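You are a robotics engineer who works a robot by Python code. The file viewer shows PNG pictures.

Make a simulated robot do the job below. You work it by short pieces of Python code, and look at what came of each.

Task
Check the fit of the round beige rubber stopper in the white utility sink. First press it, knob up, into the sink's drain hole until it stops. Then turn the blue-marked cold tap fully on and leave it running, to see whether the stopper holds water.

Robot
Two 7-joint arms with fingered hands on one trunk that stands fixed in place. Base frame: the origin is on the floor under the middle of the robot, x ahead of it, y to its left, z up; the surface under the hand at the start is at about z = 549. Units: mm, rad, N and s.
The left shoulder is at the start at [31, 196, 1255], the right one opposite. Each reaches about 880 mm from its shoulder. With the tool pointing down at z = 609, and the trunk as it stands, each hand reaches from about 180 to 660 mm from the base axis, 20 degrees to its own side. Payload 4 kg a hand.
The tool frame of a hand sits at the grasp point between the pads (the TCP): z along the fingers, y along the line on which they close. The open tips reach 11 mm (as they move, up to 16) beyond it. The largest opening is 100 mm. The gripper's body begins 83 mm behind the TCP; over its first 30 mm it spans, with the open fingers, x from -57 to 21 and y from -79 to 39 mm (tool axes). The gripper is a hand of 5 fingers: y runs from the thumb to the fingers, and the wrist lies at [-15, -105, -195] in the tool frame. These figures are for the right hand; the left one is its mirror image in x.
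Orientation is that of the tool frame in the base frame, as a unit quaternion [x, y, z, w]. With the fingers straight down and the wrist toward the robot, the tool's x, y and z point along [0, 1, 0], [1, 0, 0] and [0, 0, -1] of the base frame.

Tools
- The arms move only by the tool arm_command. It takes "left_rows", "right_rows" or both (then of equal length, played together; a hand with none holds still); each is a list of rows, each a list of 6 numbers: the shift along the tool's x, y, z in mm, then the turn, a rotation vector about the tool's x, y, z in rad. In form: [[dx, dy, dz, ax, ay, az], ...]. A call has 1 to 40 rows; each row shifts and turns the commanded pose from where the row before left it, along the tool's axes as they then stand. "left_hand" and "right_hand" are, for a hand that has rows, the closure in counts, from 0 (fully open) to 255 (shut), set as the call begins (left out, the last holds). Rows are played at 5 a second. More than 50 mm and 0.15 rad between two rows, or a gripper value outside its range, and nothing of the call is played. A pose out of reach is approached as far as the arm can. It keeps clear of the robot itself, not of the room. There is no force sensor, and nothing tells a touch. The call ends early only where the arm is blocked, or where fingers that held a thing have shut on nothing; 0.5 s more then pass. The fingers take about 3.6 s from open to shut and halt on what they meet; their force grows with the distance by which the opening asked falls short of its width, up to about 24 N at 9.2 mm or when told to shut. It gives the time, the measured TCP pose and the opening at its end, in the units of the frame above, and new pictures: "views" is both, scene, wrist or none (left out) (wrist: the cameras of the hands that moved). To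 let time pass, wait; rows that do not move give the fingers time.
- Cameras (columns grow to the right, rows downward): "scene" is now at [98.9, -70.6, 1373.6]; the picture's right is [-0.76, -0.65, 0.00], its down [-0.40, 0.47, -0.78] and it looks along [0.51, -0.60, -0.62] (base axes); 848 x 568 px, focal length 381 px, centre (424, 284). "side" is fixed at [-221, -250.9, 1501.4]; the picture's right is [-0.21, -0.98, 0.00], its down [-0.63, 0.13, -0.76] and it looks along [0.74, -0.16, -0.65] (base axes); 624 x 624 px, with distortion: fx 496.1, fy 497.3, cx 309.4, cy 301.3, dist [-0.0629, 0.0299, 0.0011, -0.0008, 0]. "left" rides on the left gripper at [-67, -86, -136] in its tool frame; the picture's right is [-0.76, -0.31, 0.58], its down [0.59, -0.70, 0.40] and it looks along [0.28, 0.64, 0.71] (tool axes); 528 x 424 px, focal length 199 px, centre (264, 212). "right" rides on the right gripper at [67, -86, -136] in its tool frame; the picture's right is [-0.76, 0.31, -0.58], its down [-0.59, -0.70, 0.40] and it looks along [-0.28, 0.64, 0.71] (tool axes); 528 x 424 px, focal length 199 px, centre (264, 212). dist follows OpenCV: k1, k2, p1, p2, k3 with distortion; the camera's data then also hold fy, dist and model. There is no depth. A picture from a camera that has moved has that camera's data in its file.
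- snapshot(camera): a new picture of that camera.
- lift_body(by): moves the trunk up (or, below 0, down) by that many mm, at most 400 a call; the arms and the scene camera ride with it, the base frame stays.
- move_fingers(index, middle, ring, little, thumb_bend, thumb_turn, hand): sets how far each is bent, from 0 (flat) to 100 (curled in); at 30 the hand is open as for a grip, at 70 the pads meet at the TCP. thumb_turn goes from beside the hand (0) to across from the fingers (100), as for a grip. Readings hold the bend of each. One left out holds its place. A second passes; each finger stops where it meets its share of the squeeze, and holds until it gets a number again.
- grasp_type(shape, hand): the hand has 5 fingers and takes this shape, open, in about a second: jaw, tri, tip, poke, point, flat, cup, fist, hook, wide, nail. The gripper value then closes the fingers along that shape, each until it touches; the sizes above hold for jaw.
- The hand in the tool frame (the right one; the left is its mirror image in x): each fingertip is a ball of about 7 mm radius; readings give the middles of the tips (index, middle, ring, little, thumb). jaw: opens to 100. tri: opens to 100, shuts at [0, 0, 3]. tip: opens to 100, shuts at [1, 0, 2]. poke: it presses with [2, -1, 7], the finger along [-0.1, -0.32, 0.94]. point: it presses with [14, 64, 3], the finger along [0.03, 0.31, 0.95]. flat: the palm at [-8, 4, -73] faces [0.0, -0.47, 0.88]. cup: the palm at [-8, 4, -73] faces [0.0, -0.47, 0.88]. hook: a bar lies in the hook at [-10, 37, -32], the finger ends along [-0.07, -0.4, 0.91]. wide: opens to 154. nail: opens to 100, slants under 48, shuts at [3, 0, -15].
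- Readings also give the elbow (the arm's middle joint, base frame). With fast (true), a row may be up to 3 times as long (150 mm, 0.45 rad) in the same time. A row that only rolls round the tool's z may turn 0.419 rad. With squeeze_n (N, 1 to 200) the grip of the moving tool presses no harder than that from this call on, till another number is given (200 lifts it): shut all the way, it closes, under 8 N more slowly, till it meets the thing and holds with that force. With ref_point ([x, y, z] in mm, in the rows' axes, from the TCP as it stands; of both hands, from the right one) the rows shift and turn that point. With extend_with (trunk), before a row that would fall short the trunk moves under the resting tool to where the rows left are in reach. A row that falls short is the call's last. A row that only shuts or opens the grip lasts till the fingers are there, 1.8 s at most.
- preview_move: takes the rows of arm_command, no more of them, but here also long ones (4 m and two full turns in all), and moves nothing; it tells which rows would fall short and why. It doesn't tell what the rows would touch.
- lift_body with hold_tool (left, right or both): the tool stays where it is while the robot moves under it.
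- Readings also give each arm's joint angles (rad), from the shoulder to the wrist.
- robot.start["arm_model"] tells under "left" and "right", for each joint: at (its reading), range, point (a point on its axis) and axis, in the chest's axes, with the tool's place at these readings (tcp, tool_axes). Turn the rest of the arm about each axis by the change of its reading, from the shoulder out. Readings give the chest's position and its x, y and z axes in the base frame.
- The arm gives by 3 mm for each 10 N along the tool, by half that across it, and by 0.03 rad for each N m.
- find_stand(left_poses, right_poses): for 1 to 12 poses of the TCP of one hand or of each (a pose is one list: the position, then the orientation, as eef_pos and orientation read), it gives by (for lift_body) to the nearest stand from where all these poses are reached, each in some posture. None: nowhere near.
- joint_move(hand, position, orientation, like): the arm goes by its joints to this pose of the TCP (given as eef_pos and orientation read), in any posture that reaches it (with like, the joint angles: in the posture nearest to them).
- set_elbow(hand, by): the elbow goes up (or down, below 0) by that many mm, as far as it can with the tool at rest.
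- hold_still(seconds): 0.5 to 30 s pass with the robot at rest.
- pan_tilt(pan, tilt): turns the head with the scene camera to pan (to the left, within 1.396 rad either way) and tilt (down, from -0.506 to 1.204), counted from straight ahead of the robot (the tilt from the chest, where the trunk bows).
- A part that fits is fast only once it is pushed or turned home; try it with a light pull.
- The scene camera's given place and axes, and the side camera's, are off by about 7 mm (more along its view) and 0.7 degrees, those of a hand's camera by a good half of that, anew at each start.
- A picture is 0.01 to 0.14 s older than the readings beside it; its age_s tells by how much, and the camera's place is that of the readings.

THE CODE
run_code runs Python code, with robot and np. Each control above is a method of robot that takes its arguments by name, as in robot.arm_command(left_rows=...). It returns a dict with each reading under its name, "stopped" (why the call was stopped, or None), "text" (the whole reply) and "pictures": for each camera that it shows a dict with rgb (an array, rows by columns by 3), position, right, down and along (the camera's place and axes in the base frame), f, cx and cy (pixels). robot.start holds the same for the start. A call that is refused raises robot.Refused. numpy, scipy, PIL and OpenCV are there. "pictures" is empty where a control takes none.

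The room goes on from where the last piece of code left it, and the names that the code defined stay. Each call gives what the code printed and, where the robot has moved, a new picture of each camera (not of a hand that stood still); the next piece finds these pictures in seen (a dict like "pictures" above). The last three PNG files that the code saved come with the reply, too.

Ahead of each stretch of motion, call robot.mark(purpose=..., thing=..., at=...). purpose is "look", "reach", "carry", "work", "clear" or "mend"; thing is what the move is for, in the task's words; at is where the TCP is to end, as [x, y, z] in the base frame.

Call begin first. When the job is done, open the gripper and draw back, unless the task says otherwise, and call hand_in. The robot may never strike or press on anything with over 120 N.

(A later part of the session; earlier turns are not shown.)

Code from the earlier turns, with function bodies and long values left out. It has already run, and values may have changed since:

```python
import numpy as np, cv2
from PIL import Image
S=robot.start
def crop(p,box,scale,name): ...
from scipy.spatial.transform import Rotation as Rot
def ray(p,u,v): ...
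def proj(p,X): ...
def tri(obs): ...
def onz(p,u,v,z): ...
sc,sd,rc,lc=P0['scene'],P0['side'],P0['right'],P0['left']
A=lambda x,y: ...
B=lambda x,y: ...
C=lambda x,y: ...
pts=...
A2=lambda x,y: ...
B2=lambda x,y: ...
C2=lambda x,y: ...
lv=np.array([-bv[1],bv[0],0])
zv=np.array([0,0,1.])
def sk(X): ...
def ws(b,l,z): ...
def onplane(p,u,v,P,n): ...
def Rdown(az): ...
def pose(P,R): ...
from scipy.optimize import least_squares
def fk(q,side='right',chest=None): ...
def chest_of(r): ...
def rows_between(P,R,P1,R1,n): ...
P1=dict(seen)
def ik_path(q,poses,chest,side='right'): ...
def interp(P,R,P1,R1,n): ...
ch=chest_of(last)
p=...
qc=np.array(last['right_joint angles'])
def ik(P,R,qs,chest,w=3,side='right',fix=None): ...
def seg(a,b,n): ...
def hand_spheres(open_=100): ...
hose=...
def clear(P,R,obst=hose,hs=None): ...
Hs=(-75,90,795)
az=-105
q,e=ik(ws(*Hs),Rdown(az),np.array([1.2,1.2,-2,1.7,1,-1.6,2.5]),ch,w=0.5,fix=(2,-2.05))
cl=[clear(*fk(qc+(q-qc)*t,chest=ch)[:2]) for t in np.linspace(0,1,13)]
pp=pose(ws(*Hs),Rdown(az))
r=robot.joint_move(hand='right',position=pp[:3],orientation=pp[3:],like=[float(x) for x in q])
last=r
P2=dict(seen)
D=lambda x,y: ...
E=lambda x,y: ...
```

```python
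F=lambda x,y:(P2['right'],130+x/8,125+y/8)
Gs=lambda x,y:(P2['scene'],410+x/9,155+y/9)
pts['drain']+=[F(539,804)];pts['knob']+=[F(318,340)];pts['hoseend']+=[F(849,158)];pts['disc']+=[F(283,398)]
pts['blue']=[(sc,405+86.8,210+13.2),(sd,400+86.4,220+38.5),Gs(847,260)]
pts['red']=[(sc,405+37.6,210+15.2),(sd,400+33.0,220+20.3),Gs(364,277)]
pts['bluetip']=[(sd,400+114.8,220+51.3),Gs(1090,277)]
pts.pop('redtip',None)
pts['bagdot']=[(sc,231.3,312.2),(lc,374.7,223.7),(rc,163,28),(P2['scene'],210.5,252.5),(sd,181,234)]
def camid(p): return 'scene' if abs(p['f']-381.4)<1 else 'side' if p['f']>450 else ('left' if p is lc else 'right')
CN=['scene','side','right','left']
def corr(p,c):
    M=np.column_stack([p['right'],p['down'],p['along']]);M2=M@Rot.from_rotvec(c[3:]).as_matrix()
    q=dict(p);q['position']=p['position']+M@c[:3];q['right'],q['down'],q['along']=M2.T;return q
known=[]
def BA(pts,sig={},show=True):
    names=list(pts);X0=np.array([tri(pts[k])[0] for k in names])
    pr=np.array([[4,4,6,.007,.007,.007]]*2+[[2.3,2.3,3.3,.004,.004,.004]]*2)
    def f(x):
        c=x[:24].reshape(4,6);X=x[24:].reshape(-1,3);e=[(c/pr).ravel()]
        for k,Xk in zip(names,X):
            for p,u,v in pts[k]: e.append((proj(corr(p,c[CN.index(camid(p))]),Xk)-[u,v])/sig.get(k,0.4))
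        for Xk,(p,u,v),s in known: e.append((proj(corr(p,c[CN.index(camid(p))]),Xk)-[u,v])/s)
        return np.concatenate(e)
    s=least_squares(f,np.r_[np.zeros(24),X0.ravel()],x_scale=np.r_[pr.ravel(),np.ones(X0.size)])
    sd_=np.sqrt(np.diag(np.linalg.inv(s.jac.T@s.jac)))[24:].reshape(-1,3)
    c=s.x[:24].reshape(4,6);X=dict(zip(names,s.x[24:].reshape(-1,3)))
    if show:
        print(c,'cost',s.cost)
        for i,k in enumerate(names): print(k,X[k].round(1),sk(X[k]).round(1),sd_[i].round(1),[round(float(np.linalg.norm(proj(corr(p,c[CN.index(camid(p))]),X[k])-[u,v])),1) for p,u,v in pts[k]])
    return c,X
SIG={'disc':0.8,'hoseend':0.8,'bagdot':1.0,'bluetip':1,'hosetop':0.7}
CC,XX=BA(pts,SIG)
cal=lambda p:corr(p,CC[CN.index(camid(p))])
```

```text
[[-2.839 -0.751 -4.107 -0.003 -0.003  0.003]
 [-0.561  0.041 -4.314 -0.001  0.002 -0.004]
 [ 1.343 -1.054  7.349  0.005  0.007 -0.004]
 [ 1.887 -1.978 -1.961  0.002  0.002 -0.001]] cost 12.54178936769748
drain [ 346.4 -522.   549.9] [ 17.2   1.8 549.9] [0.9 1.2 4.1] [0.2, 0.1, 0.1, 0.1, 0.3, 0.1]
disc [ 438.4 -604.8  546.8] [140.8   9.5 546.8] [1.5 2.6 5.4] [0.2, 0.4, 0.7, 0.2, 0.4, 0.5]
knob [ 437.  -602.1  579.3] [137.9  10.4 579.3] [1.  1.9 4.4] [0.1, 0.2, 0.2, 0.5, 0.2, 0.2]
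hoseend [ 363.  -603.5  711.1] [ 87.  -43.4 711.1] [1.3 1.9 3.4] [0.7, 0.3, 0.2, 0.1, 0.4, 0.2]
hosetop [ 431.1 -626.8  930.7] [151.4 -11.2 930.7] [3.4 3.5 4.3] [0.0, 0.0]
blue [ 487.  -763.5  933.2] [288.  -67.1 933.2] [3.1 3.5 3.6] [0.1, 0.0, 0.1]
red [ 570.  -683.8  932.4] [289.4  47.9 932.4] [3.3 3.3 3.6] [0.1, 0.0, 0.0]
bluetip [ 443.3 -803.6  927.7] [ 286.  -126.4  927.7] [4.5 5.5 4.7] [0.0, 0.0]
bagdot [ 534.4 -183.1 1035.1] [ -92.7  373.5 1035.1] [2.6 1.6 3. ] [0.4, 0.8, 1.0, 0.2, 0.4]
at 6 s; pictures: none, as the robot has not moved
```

```python
hose=[(ws(*p),10) for p in seg([87,-43,714],[138,-15,820],8)+seg([138,-15,820],[151,-11,930],8)+seg([151,-11,930],[168,-11,985],4)+seg([168,-11,985],[288,-10,985],8)+seg([288,-10,985],[288,-10,880],6)]
def clear(P,R,obst=None,hs=None):
    obst=obst or hose;hs=hs or hand_spheres()
    Hh=np.array([P+R@p for p,_ in hs]);hr=np.array([r for _,r in hs])
    Ob=np.array([p for p,_ in obst]);orr=np.array([r for _,r in obst])
    d=np.linalg.norm(Hh[:,None]-Ob[None],axis=2)-hr[:,None]-orr[None]
    s=np.array([sk(x) for x in Hh]);f=np.clip((s[:,2]-550)/305,0,1)
    wall=np.minimum.reduce([208+35*f-s[:,0],s[:,0]+200+55*f,220+40*f-np.abs(s[:,1])])
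    up=np.maximum(s[:,2]-865,0);wall=np.hypot(np.maximum(wall,0),up)-hr
    return round(float(d.min())),round(float(wall.min()))
CP,CR=ws(*Hs),Rdown(-105)   # commanded pose
def rows_of(poses,P=None,R=None):
    P=CP if P is None else P;R=CR if R is None else R;rows=[]
    for p,r_ in poses:
        rows.append([float(x) for x in R.T@(p-P)]+[float(x) for x in Rot.from_matrix(R.T@r_).as_rotvec()]);P,R=p,r_
    return rows
def brief(r):
    print('stopped',r['stopped'],'t',r['clock'],'pos',r['right_eef_pos'],'quat',r['right_orientation'],'w',r['right_grip_width'],'\n tips',r['right_fingertips'],'bend',r['right_bend'],'\n q',r['right_joint angles'],'elbow',sk(r['right_elbow']).round(),'chest',r['chest position'])
def go(poses,**kw):
    global CP,CR,last
    r=robot.arm_command(right_rows=rows_of(poses),**kw);CP,CR=poses[-1];last=r;brief(r);print(' cmd',CP.round(1));return r
T=ws(75,50,640)
ps=interp(CP,CR,T,Rdown(-110),10)
print([clear(*p,hs=hand_spheres(80)) for p in ps])
pv=robot.preview_move(right_rows=rows_of(ps+interp(T,Rdown(-110),np.array([437,-602,570]),Rdown(-110),6)+interp(np.array([437,-602,570]),Rdown(-110),np.array([346,-522,550]),Rdown(-110),6)))['text'];print(pv)
if pv.startswith('every'): go(ps,right_hand=115)
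```

```text
[(138, 56), (120, 49), (104, 45), (88, 45), (74, 48), (62, 50), (50, 50), (40, 53), (33, 56), (32, 57)]
every row is in reach
right fingertips at the last pose, as now bent (base frame): [[335.0, -577.0, 550.0], [318.0, -573.0, 546.0], [329.0, -499.0, 591.0], [320.0, -497.0, 599.0], [366.0, -468.0, 547.0]]
stopped None t 8.8 pos [420.5, -528.8, 640.8] quat [0.985, -0.175, 0.0, 0.001] w 53.5 
 tips [[7.6, 33.8, 3.5], [-7.4, 33.6, 4.1], [-24.7, -15.6, -41.0], [-32.5, -15.5, -49.2], [-0.6, -35.0, 2.8]] bend [48.0, 48.0, 94.0, 96.0, 49.0, 100.0] 
 q [1.243, 1.025, -1.986, 1.318, 1.026, -1.272, 2.553] elbow [ -99.  -53. 1065.] chest [26.0, -0.9, 1156.6]
 cmd [ 421.2 -529.4  640. ]
at 9 s; pictures: scene, right, side
```

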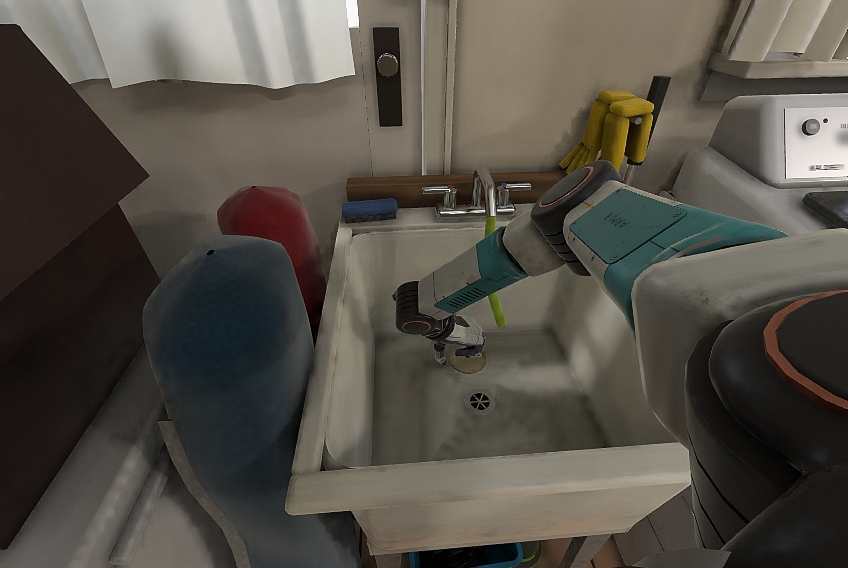

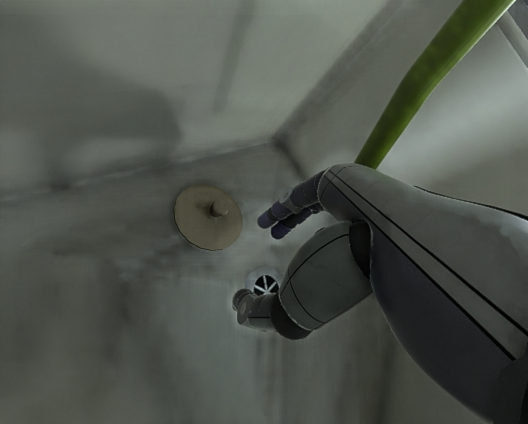

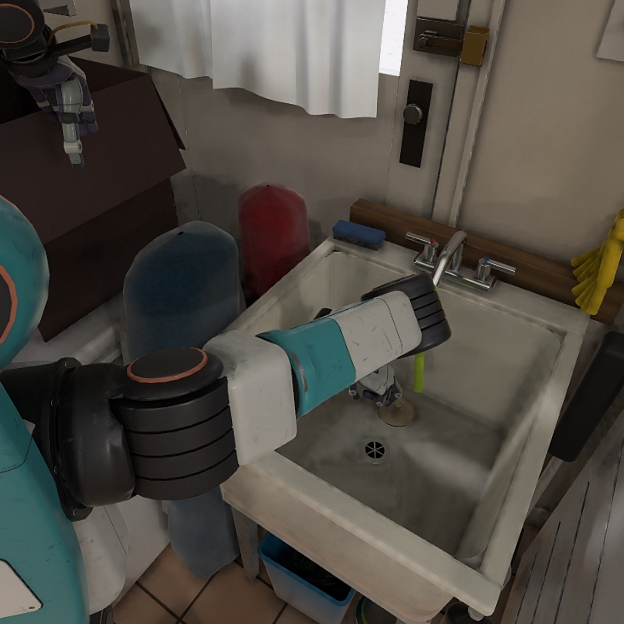

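```python
P3=dict(seen);r3=last
from PIL import ImageDraw
def cropm(p,box,scale,name,marks=(),gain=1.0,circ=()):
    a=np.clip(p['rgb'].astype(float)*gain,0,255).astype(np.uint8)
    im=Image.fromarray(a).crop(box);im=im.resize((int(im.width*scale),int(im.height*scale)),Image.BICUBIC);d=ImageDraw.Draw(im);pc=cal(p)
    for X in marks:
        u,v=(proj(pc,X)-box[:2])*scale;d.ellipse([u-2,v-2,u+2,v+2],fill='red')
    for X,rad in circ:
        u,v=(proj(pc,X)-box[:2])*scale;rr=rad*pc['f']/((X-pc['position'])@pc['along'])*scale;d.ellipse([u-rr,v-rr,u+rr,v+rr],outline='cyan')
    im.save(name)
def tips(r): 
    R=Rot.from_quat(r['right_orientation']).as_matrix();return [np.array(r['right_eef_pos'])+R@t for t in r['right_fingertips']]
cropm(P3['right'],(165,175,305,325),8,'a.png',[XX['knob'],XX['disc'],XX['drain']],1.7,[(t,7) for t in tips(r3)])
cropm(P3['right'],(168,178,250,258),13,'b.png',gain=2)
cropm(P3['scene'],(410,155,550,230),9,'c.png',gain=1.4)
```

```text
at 9 s; pictures: a.png, b.png, c.png
```

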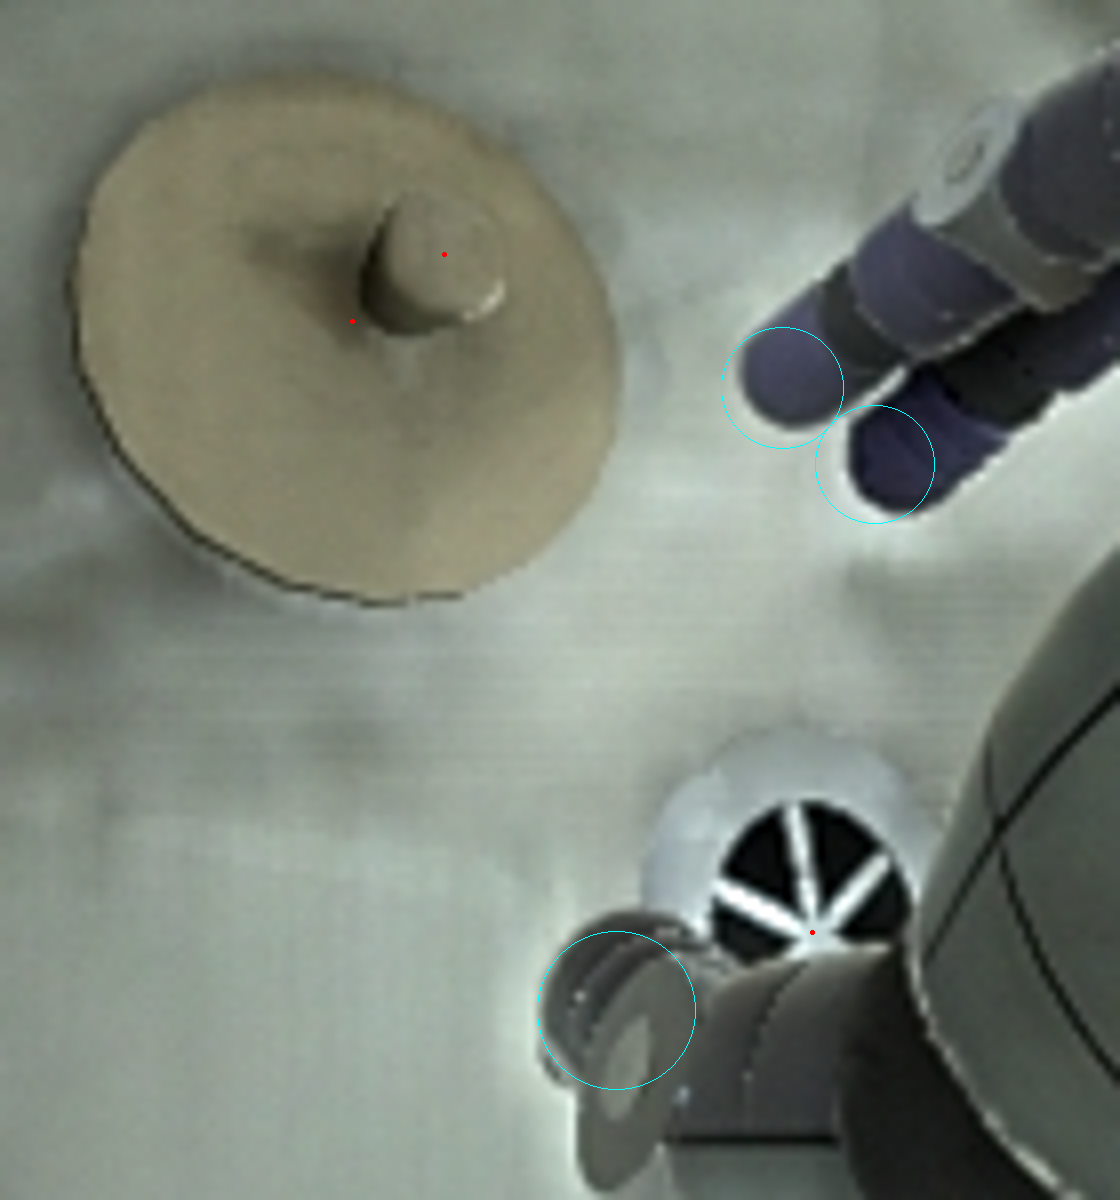

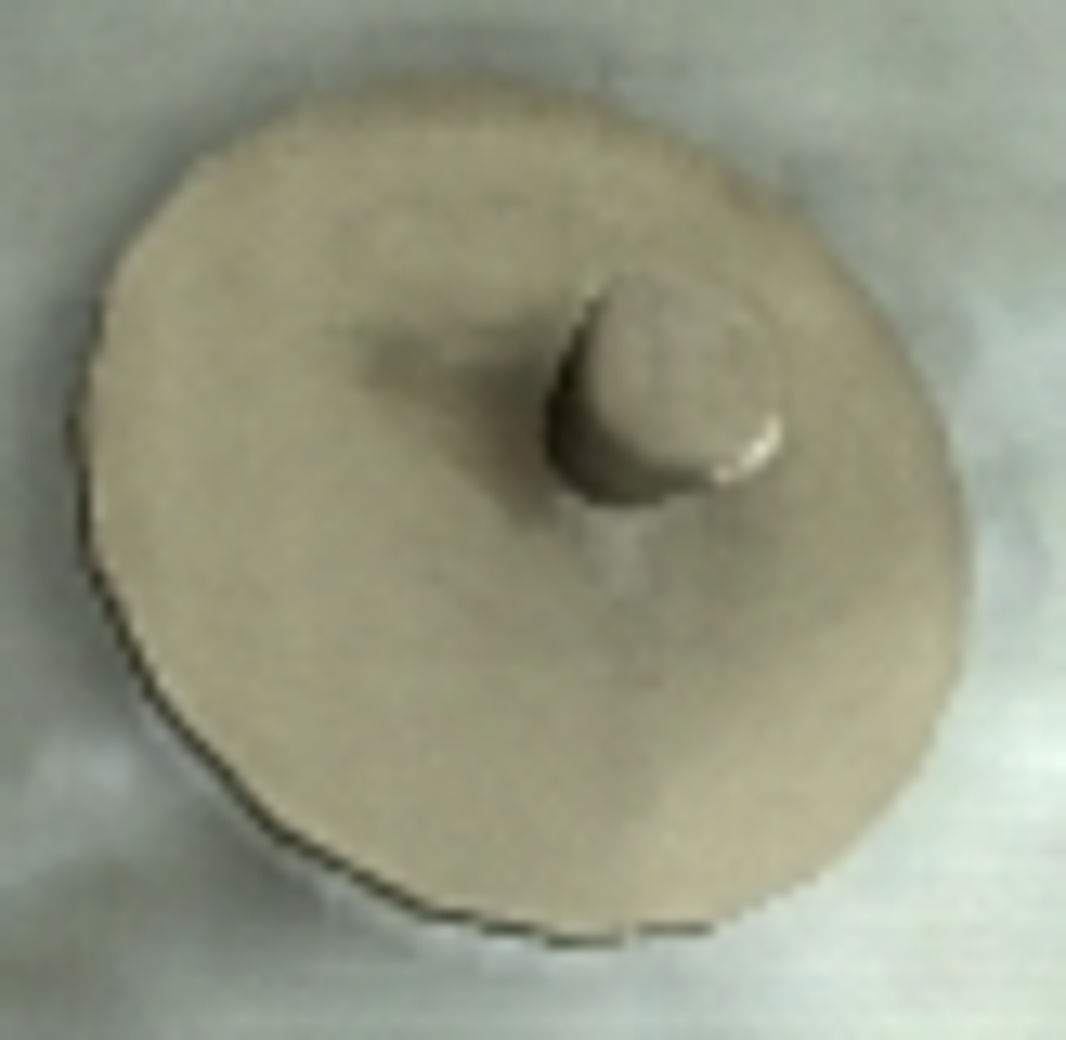

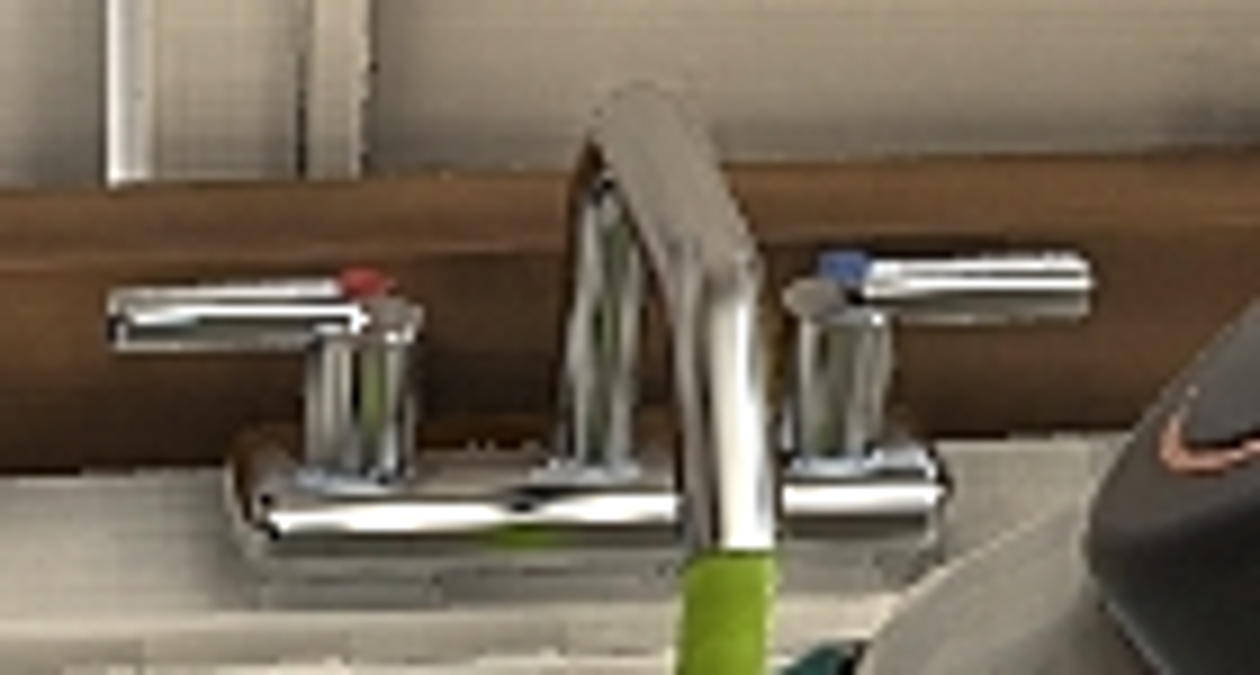

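```python
Hh_=lambda x,y:(P3['right'],165+x/8,175+y/8)
I_=lambda x,y:(P3['right'],168+x/13,178+y/13)
J_=lambda x,y:(P3['scene'],410+x/9,155+y/9)
pts['drain']+=[Hh_(813,938)];pts['knob']+=[I_(686,374)]
pts['hosetop']+=[J_(728,540)];pts['blue']+=[J_(845,265)];pts['red']+=[J_(364,281)];pts['bluetip']+=[J_(1090,285)]
pts.pop('disc')
CC,XX=BA(pts,SIG)
def fitcircle(obs,c0,r0,tilt=False):
    def f(x):
        n=np.array([x[4],x[5],1.]) if tilt else zv
        return [ (np.linalg.norm(onplane(cal(p),u,v,x[:3],n)-x[:3])-x[3])*p['f']/np.linalg.norm(x[:3]-p['position']) for p,u,v in obs]
    s=least_squares(f,np.r_[c0,r0,[0,0] if tilt else []]);return s.x,np.abs(s.fun).max()
rim=[I_(*x) for x in [(85,430),(125,262),(260,122),(460,77),(700,152),(880,332),(970,580),(915,775),(720,920),(590,935),(420,900),(270,815),(150,672)]]+[F(*x) for x in [(93,370),(130,285),(240,246),(380,287),(470,420),(430,522),(320,553),(200,518),(125,450)]]+[D(*x) for x in [(91,480),(270,339),(461,490),(290,632),(150,590),(410,590),(150,378),(400,385)]]+[E(*x) for x in [(490,290),(610,142),(746,295),(615,444)]]+[B(*x) for x in [(170,895),(245,835),(339,915),(262,973)]]
print('rim',fitcircle(rim,[437,-602,552],45),fitcircle(rim,[437,-602,552],45,True))
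fl=[F(*x) for x in [(405,800),(530,677),(664,815),(545,937),(430,875),(630,905),(445,710),(625,725)]]+[Hh_(*x) for x in [(642,880),(670,810),(730,752),(810,730),(880,760),(930,820)]]+[D(*x) for x in [(243,915),(395,790),(553,925),(410,1052),(285,1005)]]+[E(*x) for x in [(120,470),(225,591),(150,555),(320,545)]]
print('flange',fitcircle(fl,[346,-522,552],35))
ho=[F(*x) for x in [(456,795),(520,726),(620,812),(560,882),(505,876),(590,744)]]+[Hh_(*x) for x in [(710,915),(745,830),(815,800),(865,826),(910,910)]]+[D(*x) for x in [(301,900),(390,828),(499,930),(415,999)]]+[E(*x) for x in [(169,460),(265,366),(327,440),(235,536)]]
print('hole',fitcircle(ho,[346,-522,552],21))
K=XX['knob']
for z in (558,561,564,567,570): print(z,onz(cal(P3['right']),*I_(620,428)[1:],z))
print('top r',[np.linalg.norm(onz(cal(P3['right']),*I_(*x)[1:],K[2])-K).round(1) for x in [(590,360),(650,268),(783,420),(720,482)]])
print('base r',[np.linalg.norm((onz(cal(P3['right']),*I_(*x)[1:],564)-K)[:2]).round(1) for x in [(548,420),(570,478),(630,506)]])
```

```text
[[-2.67   0.071 -4.253 -0.002 -0.003  0.004]
 [-0.833 -0.558 -3.473 -0.001  0.002 -0.004]
 [ 1.718 -1.115  7.71   0.005  0.006 -0.004]
 [ 1.866 -2.004 -1.934  0.002  0.002 -0.001]] cost 15.454431309797506
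drain [ 346.6 -521.5  550.8] [ 17.    2.4 550.8] [0.8 0.7 2.7] [0.2, 0.1, 0.1, 0.1, 0.2, 0.2, 0.2]
knob [ 437.1 -601.6  580.3] [137.5  10.8 580.3] [0.9 1.1 2.8] [0.1, 0.2, 0.3, 0.5, 0.3, 0.2, 0.1]
hoseend [ 363.1 -603.   711.7] [ 86.7 -43.  711.7] [1.2 1.6 3. ] [0.7, 0.4, 0.2, 0.3, 0.4, 0.2]
hosetop [ 430.2 -625.   934.2] [149.4 -10.6 934.2] [2.8 3.  3.4] [0.8, 0.8, 1.4]
blue [ 486.1 -762.2  934.2] [286.5 -66.8 934.2] [2.9 3.2 3.2] [0.1, 0.1, 0.1, 0.1]
red [ 568.9 -682.6  933.7] [287.8  48.  933.7] [3.1 3.  3.3] [0.1, 0.1, 0.0, 0.1]
bluetip [ 442.3 -802.1  928.5] [ 284.3 -126.1  928.5] [3.8 5.  4.1] [0.3, 0.1, 0.4]
bagdot [ 534.4 -183.1 1035.2] [ -92.7  373.5 1035.2] [2.6 1.5 3. ] [0.4, 0.8, 0.9, 0.3, 0.4]
rim (array([ 437.012, -602.573,  553.181,   44.754]), np.float64(1.016913053139644)) (array([ 436.956, -602.426,  553.33 ,   44.639,   -0.013,    0.009]), np.float64(0.8846984558477161))
flange (array([ 346.163, -520.745,  551.308,   33.578]), np.float64(1.2197175669050873))
hole (array([ 346.399, -521.618,  551.472,   21.11 ]), np.float64(0.6380901874783291))
558 [ 434.523 -607.598  558.   ]
561 [ 435.556 -605.789  561.   ]
564 [ 436.588 -603.98   564.   ]
567 [ 437.621 -602.171  567.   ]
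570 [ 438.654 -600.362  570.   ]
top r [np.float64(9.1), np.float64(10.8), np.float64(9.9), np.float64(10.5)]
base r [np.float64(6.5), np.float64(5.6), np.float64(6.0)]
at 9 s; pictures: none, as the robot has not moved
```

```python
Rg=Rdown(-110)
G=np.array([437.2,-601.7,576.])
def bez(ctrl,n,ease=True):
    out=[]
    for i in range(1,n+1):
        t=i/n
        if ease: t=0.5*t+0.5*(3*t*t-2*t**3)
        c=[np.array(x,float) for x in ctrl]
        while len(c)>1: c=[a+(b-a)*t for a,b in zip(c,c[1:])]
        out.append(c[0])
    return out
ps=[(p,Rg) for p in bez([CP,G+[0,12,32],G+[0,0,25],G],10)]
print([(clear(*p,hs=hand_spheres(54)),(Rg.T@(K-p[0])).round().tolist()) for p in ps])
assert min(clear(*p,hs=hand_spheres(54))[0] for p in ps)>8
go(ps)
p=robot.snapshot(camera='right')['pictures']['right']
cropm(p,(190,190,340,340),7,'a.png',[XX['knob']],1.8,[(t,7) for t in tips(last)])
```

```text
[((30, 62), [33.0, 53.0, 54.0]), ((20, 68), [25.0, 42.0, 47.0]), ((11, 74), [18.0, 30.0, 39.0]), ((8, 62), [11.0, 20.0, 32.0]), ((10, 54), [6.0, 12.0, 25.0]), ((15, 47), [3.0, 6.0, 19.0]), ((18, 44), [1.0, 3.0, 12.0]), ((22, 41), [0.0, 1.0, 6.0]), ((26, 40), [-0.0, 0.0, 0.0]), ((30, 39), [-0.0, -0.0, -4.0])]
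Traceback (most recent call last):
  File "code16", line 15, in <module>
    assert min(clear(*p,hs=hand_spheres(54))[0] for p in ps)>8
           ^^^^^^^^^^^^^^^^^^^^^^^^^^^^^^^^^^^^^^^^^^^^^^^^^^^
AssertionError
at 9 s; pictures: none, as the robot has not moved
```

```python
ps=[(p,Rg) for p in bez([CP,G+[-2,42,24],G+[0,0,24],G],10)]
print([(clear(*p,hs=hand_spheres(54)),(Rg.T@(K-p[0])).round().tolist()) for p in ps])
assert min(clear(*p,hs=hand_spheres(54))[0] for p in ps)>14
go(ps)
p=robot.snapshot(camera='right')['pictures']['right']
cropm(p,(190,190,340,340),7,'a.png',[XX['knob']],1.8,[(t,7) for t in tips(last)])
```

```text
[((35, 58), [35.0, 58.0, 52.0]), ((30, 61), [29.0, 51.0, 44.0]), ((23, 65), [23.0, 42.0, 36.0]), ((18, 70), [17.0, 32.0, 28.0]), ((17, 62), [11.0, 22.0, 22.0]), ((18, 53), [6.0, 13.0, 16.0]), ((20, 47), [3.0, 7.0, 11.0]), ((23, 42), [1.0, 2.0, 5.0]), ((26, 40), [0.0, 0.0, -0.0]), ((30, 39), [-0.0, -0.0, -4.0])]
stopped None t 11.3 pos [436.7, -600.5, 576.5] quat [0.985, -0.175, 0.001, 0.001] w 53.5 
 tips [[7.6, 33.8, 3.5], [-7.4, 33.6, 4.1], [-24.7, -15.6, -41.0], [-32.5, -15.5, -49.2], [-0.6, -35.0, 2.8]] bend [48.0, 48.0, 94.0, 96.0, 49.0, 100.0] 
 q [1.052, 0.819, -1.951, 0.728, 1.187, -1.011, 2.26] elbow [-115.   -1. 1000.] chest [26.1, -0.9, 1156.2]
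 cmd [ 437.2 -601.7  576. ]
at 11 s; pictures: scene, right, side, a.png
```

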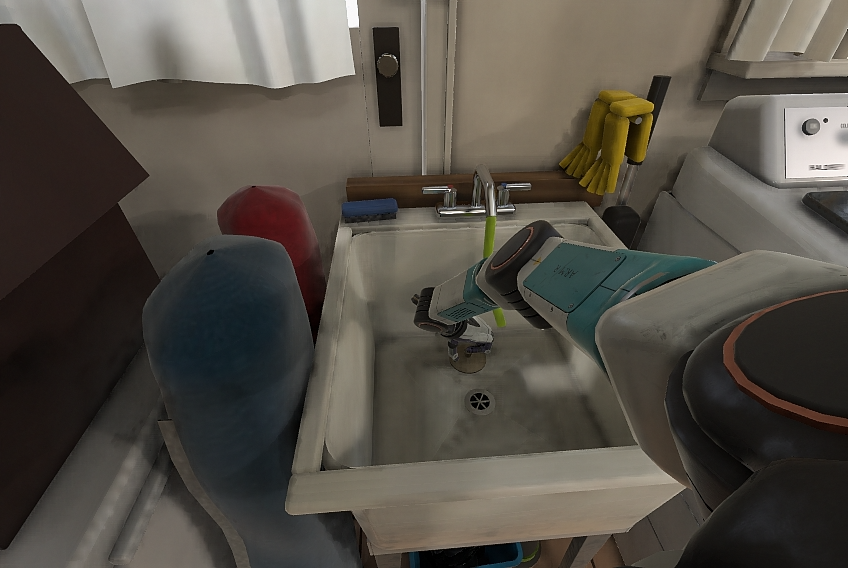

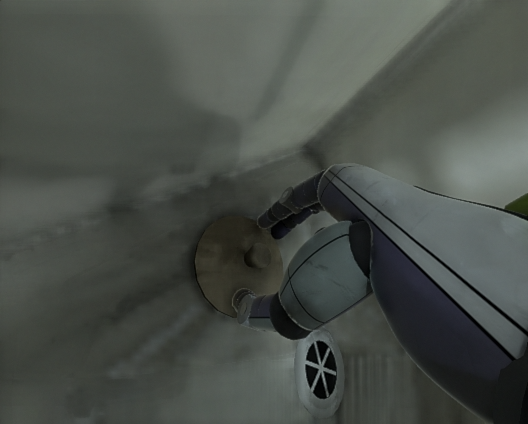

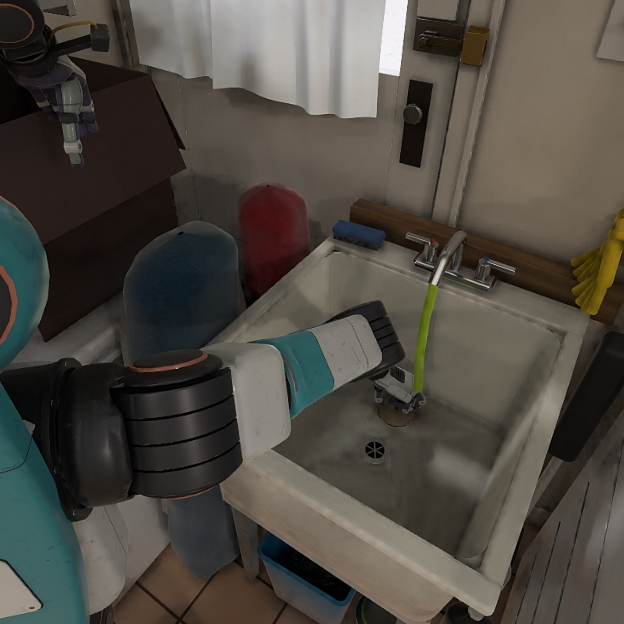

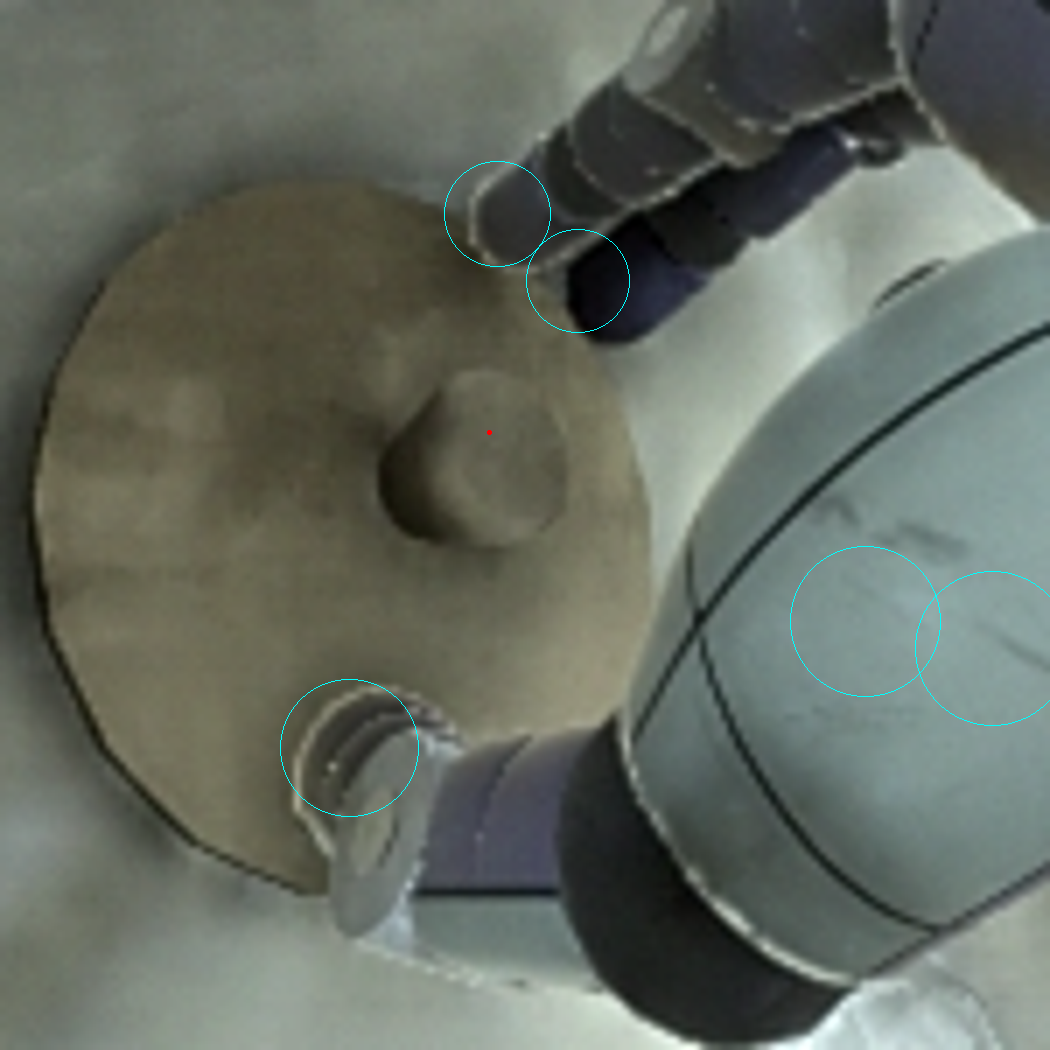

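```python
r4=robot.snapshot(camera='right');print(r4['text']);p4=r4['pictures']['right']
for pp_ in (p,seen['right'],p4): print(pp_['position'],pp_['along'],pp_['right'])
def cam_in_tool(r,p):
    R=Rot.from_quat(r['right_orientation']).as_matrix();return R.T@(p['position']-r['right_eef_pos']),R.T@p['along']
print(cam_in_tool(S,rc),cam_in_tool(r3,P3['right']),cam_in_tool(last,p4))
cropm(p4,(185,200,365,424),6,'a.png',[XX['knob'],XX['drain']],1.8)
```

```text
taken
[ 527.9 -541.9  712.1] [-0.487 -0.509 -0.71 ] [-0.816 -0.027  0.578]
[ 527.9 -541.9  712.1] [-0.487 -0.509 -0.71 ] [-0.816 -0.027  0.578]
[ 527.9 -541.9  712.1] [-0.487 -0.509 -0.71 ] [-0.816 -0.027  0.578]
(array([  66.3,  -85.7, -136.7]), array([-0.283,  0.64 ,  0.714])) (array([  67.872,  -83.418, -135.441]), array([-0.282,  0.642,  0.713])) (array([  65.748,  -86.209, -135.588]), array([-0.283,  0.644,  0.711]))
at 11 s; pictures: a.png
```

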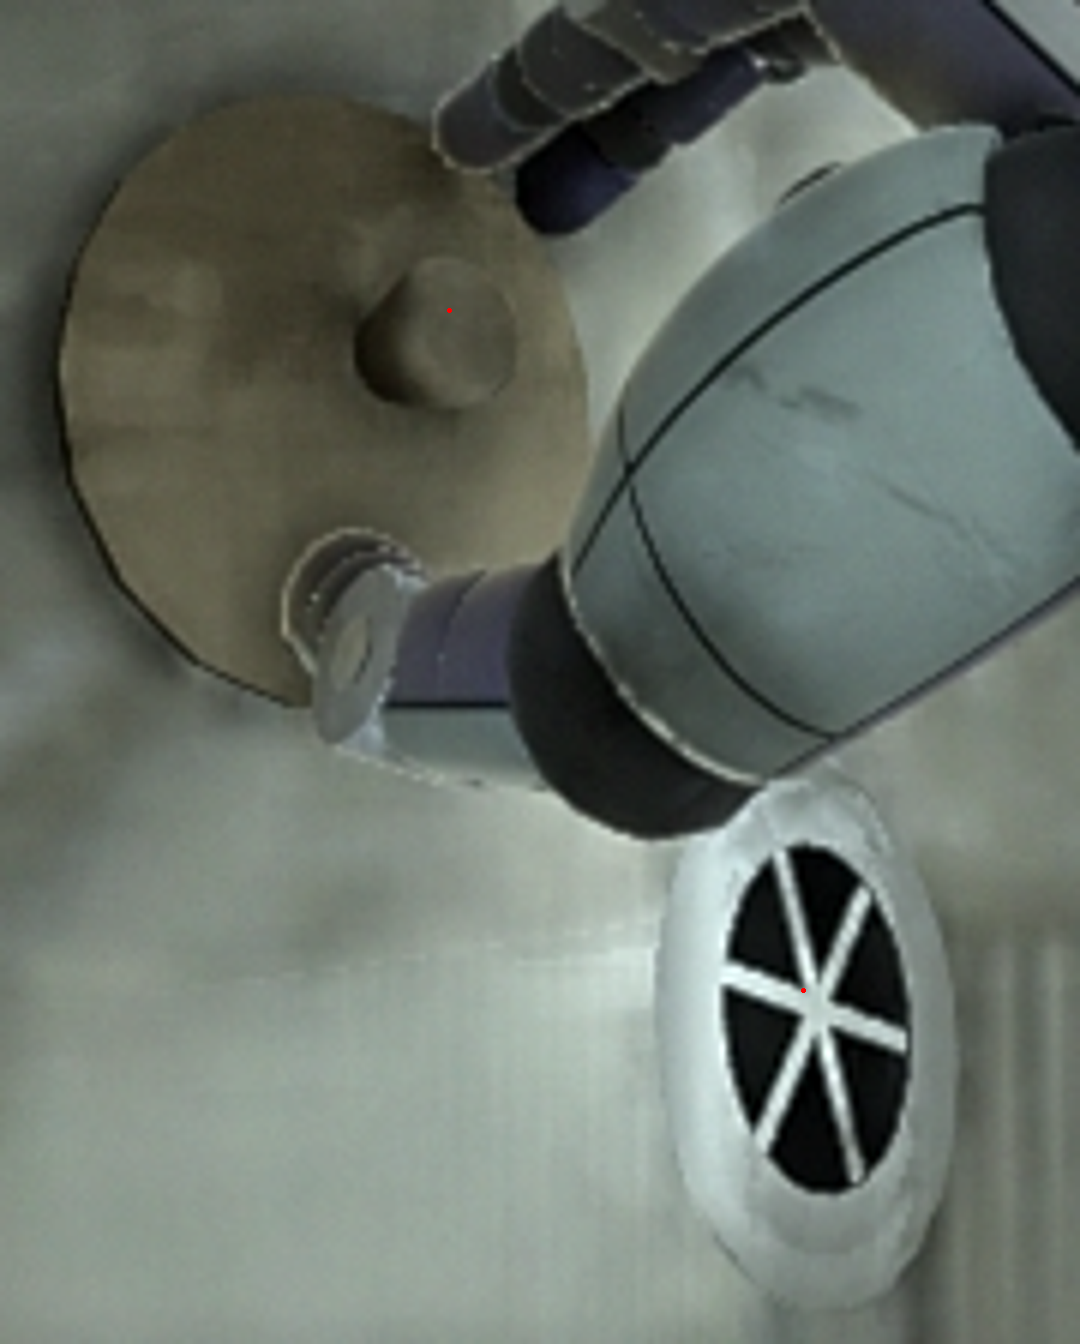

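```python
L_=lambda x,y:(p4,185+x/6,200+y/6)
pts['drain']+=[L_(816,1008)];pts['knob']+=[L_(457,331)]
def BA2(pts,sig={}):
    names=list(pts);X0=np.array([tri(pts[k])[0] for k in names])
    views=[]
    for k in names:
        for p,u,v in pts[k]:
            if camid(p)!='side' and not any(p is w for w in views): views.append(p)
    vi={id(p):i for i,p in enumerate(views)}
    pr=np.array([[4,4,6,.007,.007,.007]]*2+[[2.3,2.3,3.6,.004,.004,.004]]*2+[[.7,.7,.7,.0015,.0015,.0015]]*len(views));n=pr.size
    def cam(p,c): return corr(p,c[CN.index(camid(p))]+(c[4+vi[id(p)]] if id(p) in vi else 0))
    def f(x):
        c=x[:n].reshape(-1,6);X=x[n:].reshape(-1,3);e=[(c/pr).ravel()];cs={}
        for k,Xk in zip(names,X):
            for p,u,v in pts[k]:
                if id(p) not in cs: cs[id(p)]=cam(p,c)
                e.append((proj(cs[id(p)],Xk)-[u,v])/sig.get(k,0.4))
        return np.concatenate(e)
    s=least_squares(f,np.r_[np.zeros(n),X0.ravel()],x_scale=np.r_[pr.ravel(),np.ones(X0.size)])
    sd_=np.sqrt(np.diag(np.linalg.inv(s.jac.T@s.jac)))[n:].reshape(-1,3)
    c=s.x[:n].reshape(-1,6);X=dict(zip(names,s.x[n:].reshape(-1,3)))
    print(c[:4],'cost',s.cost);print([(camid(p),c[4+i,:3].round(1).tolist()) for i,p in enumerate(views)])
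    for i,k in enumerate(names): print(k,X[k].round(1),sk(X[k]).round(1),sd_[i].round(1),[round(float(np.linalg.norm(proj(cam(p,c),X[k])-[u,v])),1) for p,u,v in pts[k]])
    return (lambda p:cam(p,c)),X
cal,XX=BA2(pts,SIG)
rim+=[L_(*x) for x in [(60,385),(100,212),(200,118),(300,95),(400,118),(555,275),(587,420),(120,575),(200,660),(295,705)]]
print('rim',fitcircle(rim,[437,-602,552],45))
ho+=[L_(*x) for x in [(722,970),(800,842),(911,1040),(828,1193),(745,1120),(880,900)]]
print('hole',fitcircle(ho,[346,-522,552],21))
print('knob in tool',Rg.T@(XX['knob']-last['right_eef_pos']))
cropm(p4,(190,190,340,340),7,'a.png',[XX['knob']],1.8,[(t,7) for t in tips(last)])
```

```text
[[-1.917 -0.359 -3.412 -0.003 -0.005  0.003]
 [-0.403 -0.41  -2.41  -0.001  0.001 -0.003]
 [ 1.484 -1.539  8.978  0.004  0.005 -0.004]
 [ 1.721 -1.939 -2.112  0.002  0.002 -0.001]] cost 16.761468065053684
[('scene', [0.0, -0.1, -0.0]), ('right', [-0.1, -0.1, 0.1]), ('scene', [-0.0, 0.0, 0.0]), ('right', [0.0, -0.2, 0.0]), ('right', [0.1, 0.1, -0.0]), ('right', [0.4, 0.7, -0.0]), ('right', [-0.3, -0.7, 0.2]), ('scene', [0.0, 0.1, -0.0]), ('scene', [-0.1, -0.0, -0.0]), ('left', [0.2, -0.2, -0.1])]
drain [ 346.6 -520.9  551.3] [ 16.6   2.8 551.3] [1.  0.9 2.7] [0.2, 0.1, 0.1, 0.3, 0.2, 0.1, 0.3, 0.2]
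knob [ 436.8 -600.2  580.8] [136.4  11.5 580.8] [1.1 1.1 2.8] [0.1, 0.1, 0.3, 0.4, 0.3, 0.1, 0.3, 0.3]
hoseend [ 363.2 -602.1  711.6] [ 86.2 -42.3 711.6] [1.3 1.7 3.1] [0.6, 0.4, 0.2, 0.2, 0.4, 0.4]
hosetop [ 430.6 -624.8  933.5] [149.5 -10.2 933.5] [3.2 3.3 3.8] [0.7, 0.8, 1.3]
blue [ 487.  -762.2  933.2] [287.1 -66.2 933.2] [3.5 3.7 3.8] [0.2, 0.1, 0.0, 0.2]
red [ 569.7 -682.6  932.6] [288.3  48.5 932.6] [3.9 3.5 3.9] [0.1, 0.1, 0.1, 0.2]
bluetip [ 443.3 -802.1  927.4] [ 285.  -125.4  927.4] [4.3 5.4 4.5] [0.2, 0.2, 0.4]
bagdot [ 534.7 -183.3 1034.5] [ -92.3  373.5 1034.5] [2.9 1.7 3.2] [0.4, 0.8, 0.8, 0.2, 0.3]
rim (array([ 436.513, -601.024,  554.404,   44.313]), np.float64(1.2281945397073424))
hole (array([ 346.335, -521.045,  552.043,   21.102]), np.float64(0.8975333641698091))
knob in tool [ 0.049 -0.293 -4.32 ]
at 11 s; pictures: a.png
```

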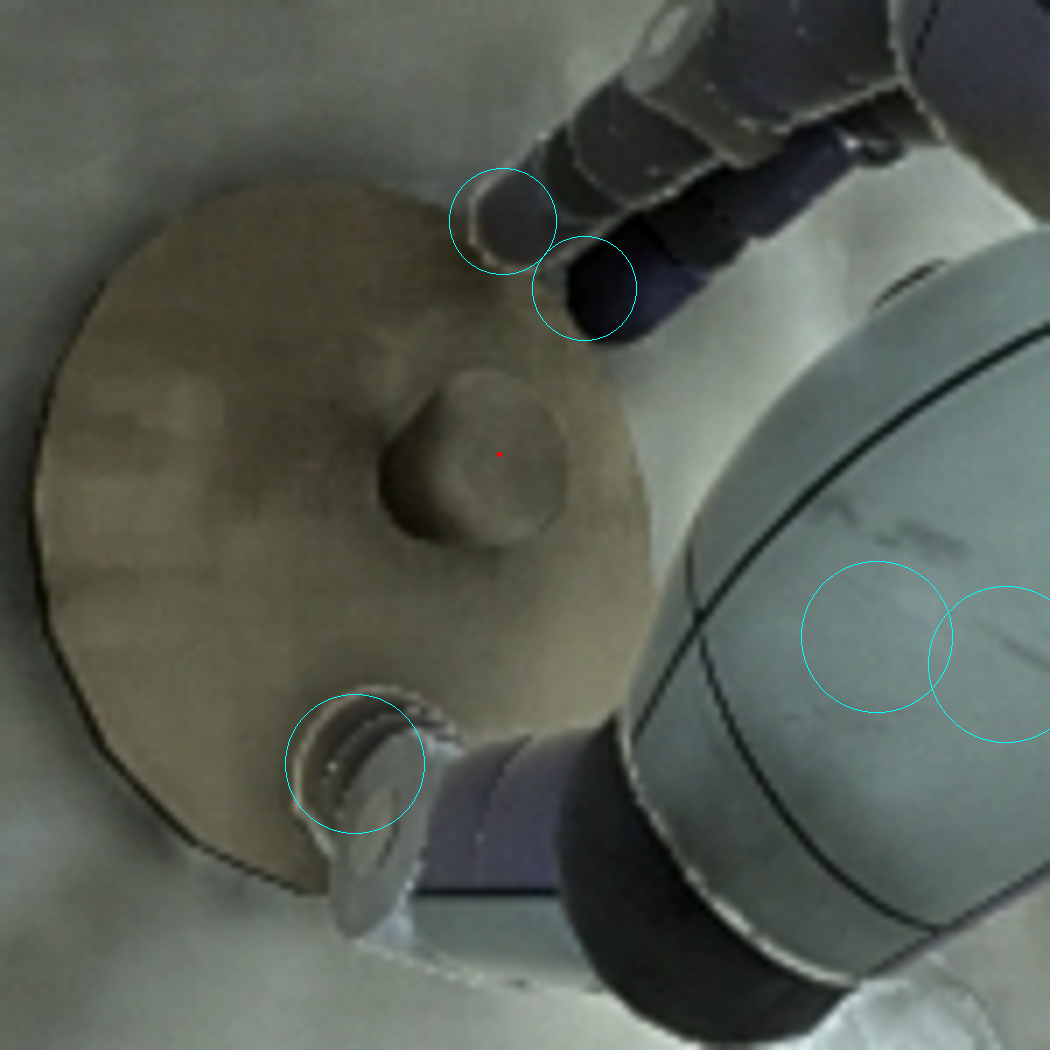

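```python
go([(CP,CR)]*8,right_hand=255,squeeze_n=15)
r5=last
p5=robot.snapshot(camera='right')['pictures']['right']
C4=cal(p4)
M4=np.column_stack([p4['right'],p4['down'],p4['along']])
c4=np.r_[M4.T@(C4['position']-p4['position']),Rot.from_matrix(M4.T@np.column_stack([C4['right'],C4['down'],C4['along']])).as_rotvec()]
cropm(p5,(190,190,340,340),7,'a.png',[XX['knob']],1.8,[(t,7) for t in tips(last)])
```

```text
stopped None t 15.1 pos [436.9, -600.2, 576.3] quat [0.985, -0.174, 0.001, 0.001] w 11.1 
 tips [[8.1, 11.8, 3.2], [-10.0, 8.8, 3.6], [-22.9, -20.0, -54.4], [-31.4, -17.2, -63.0], [-1.2, -14.5, 3.6]] bend [67.0, 69.0, 100.0, 100.0, 65.0, 100.0] 
 q [1.052, 0.819, -1.951, 0.728, 1.187, -1.011, 2.262] elbow [-118.   -0. 1001.] chest [26.2, -0.9, 1156.2]
 cmd [ 437.2 -601.7  576. ]
at 15 s; pictures: scene, right, side, a.png
```

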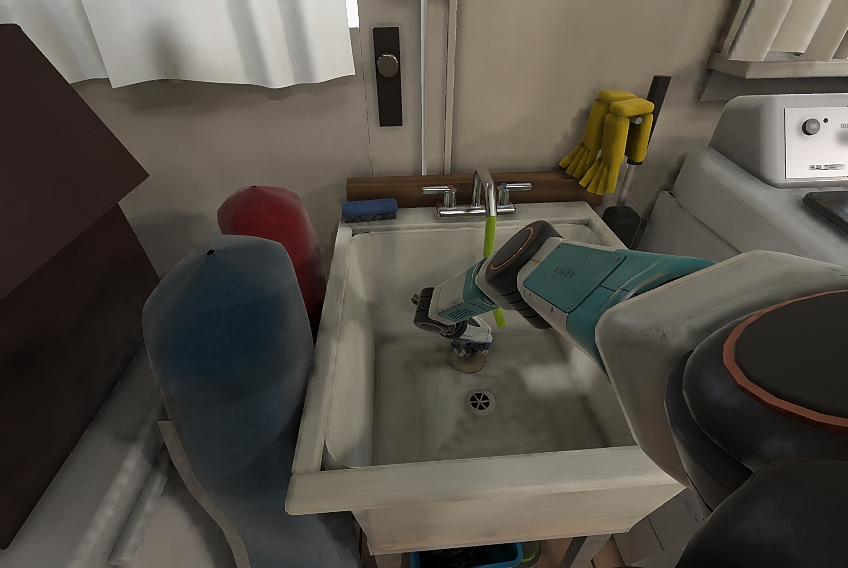

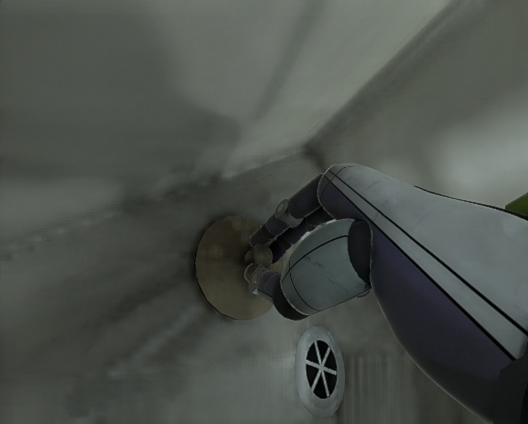

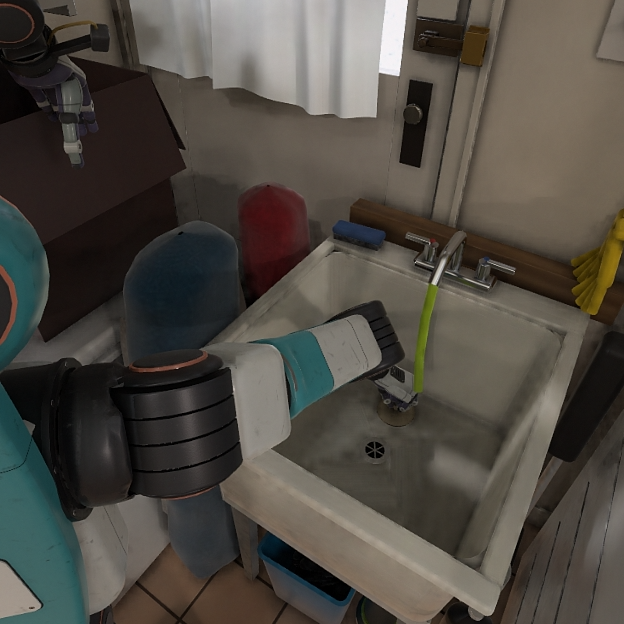

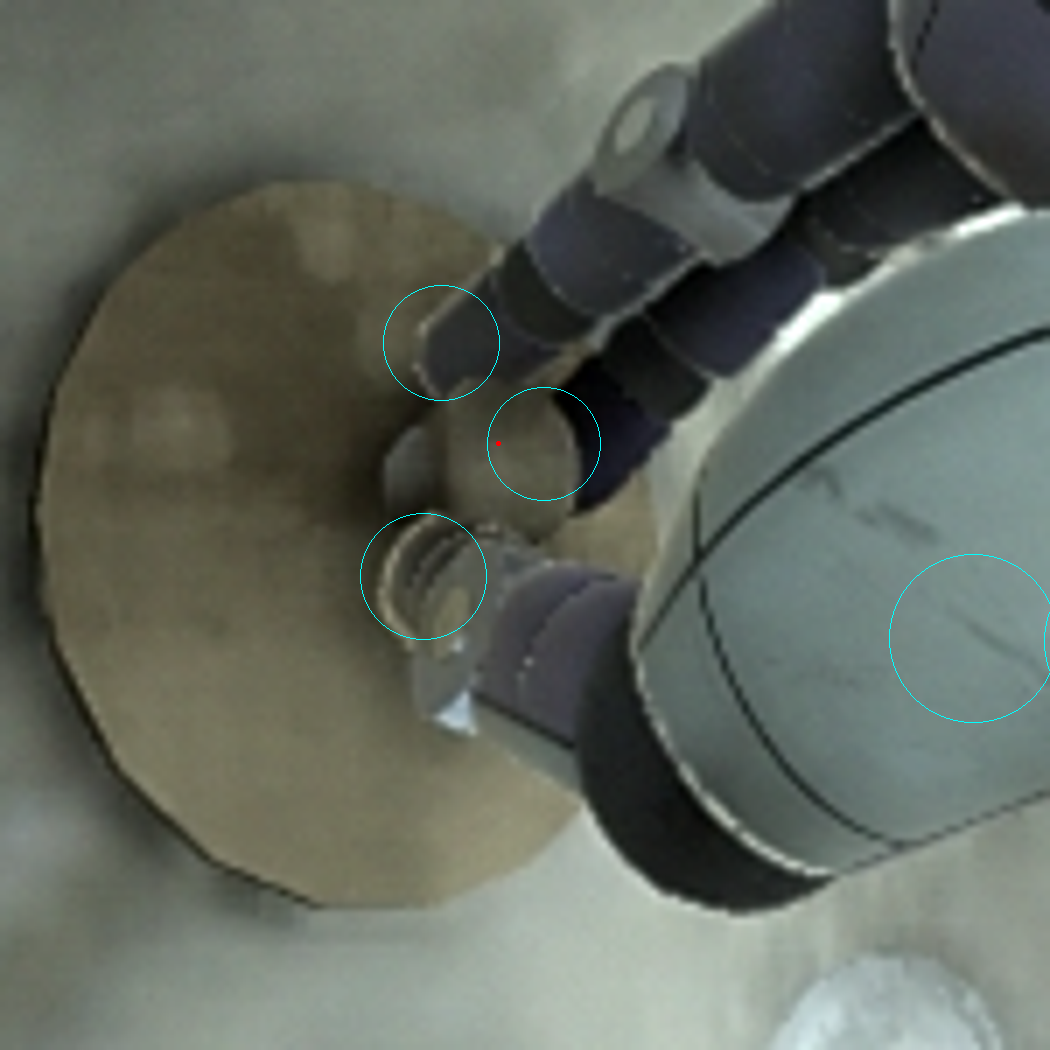

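```python
Dr=np.array([346.5,-521.0,551.5])
Tg=np.array([347.3,-522.6,598.])
robot.mark(purpose='carry',thing='rubber stopper',at=[347,-522,572])
ps=[(p,Rg) for p in bez([CP,CP+[0,0,30],(CP+Tg)/2+lv*32+[0,0,16],Tg],13)]
cl=[clear(*p,hs=hand_spheres(15)) for p in ps];print(cl,[sk(p[0]).round().tolist() for p in ps])
assert min(c[0] for c in cl)>11
go(ps)
r6=last
p6=robot.snapshot(camera='right')['pictures']['right']
cropm(p6,(170,190,330,350),7,'a.png',[Dr],1.8)
s6=robot.snapshot(camera='side')['pictures']['side'];c6=robot.snapshot(camera='scene')['pictures']['scene']
cropm(s6,(335,395,415,475),12,'b.png',[Dr],1.8)
cropm(c6,(445,355,525,430),12,'c.png',[Dr],1.8)
```

```text
[(26, 40), (23, 43), (19, 47), (17, 53), (15, 62), (16, 73), (20, 81), (24, 81), (28, 83), (31, 86), (34, 90), (38, 95), (42, 99)] [[137.0, 11.0, 580.0], [136.0, 12.0, 585.0], [132.0, 13.0, 589.0], [126.0, 15.0, 594.0], [118.0, 17.0, 597.0], [107.0, 19.0, 599.0], [94.0, 21.0, 601.0], [80.0, 21.0, 601.0], [65.0, 19.0, 601.0], [51.0, 16.0, 600.0], [38.0, 12.0, 600.0], [27.0, 7.0, 599.0], [18.0, 2.0, 598.0]]
stopped None t 18.2 pos [347.1, -524.7, 597.8] quat [0.985, -0.173, -0.003, 0.001] w 9.6 
 tips [[9.3, 11.2, 3.2], [-10.0, 8.8, 3.6], [-22.9, -20.0, -54.4], [-31.4, -17.2, -63.0], [-1.2, -14.5, 3.6]] bend [66.0, 69.0, 100.0, 100.0, 65.0, 100.0] 
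 q [1.138, 1.093, -2.035, 1.452, 0.925, -1.199, 2.721] elbow [-112.  -78. 1051.] chest [26.0, -0.2, 1155.9]
 cmd [ 347.3 -522.6  598. ]
at 18 s; pictures: scene, right, side, a.png, b.png, c.png
```

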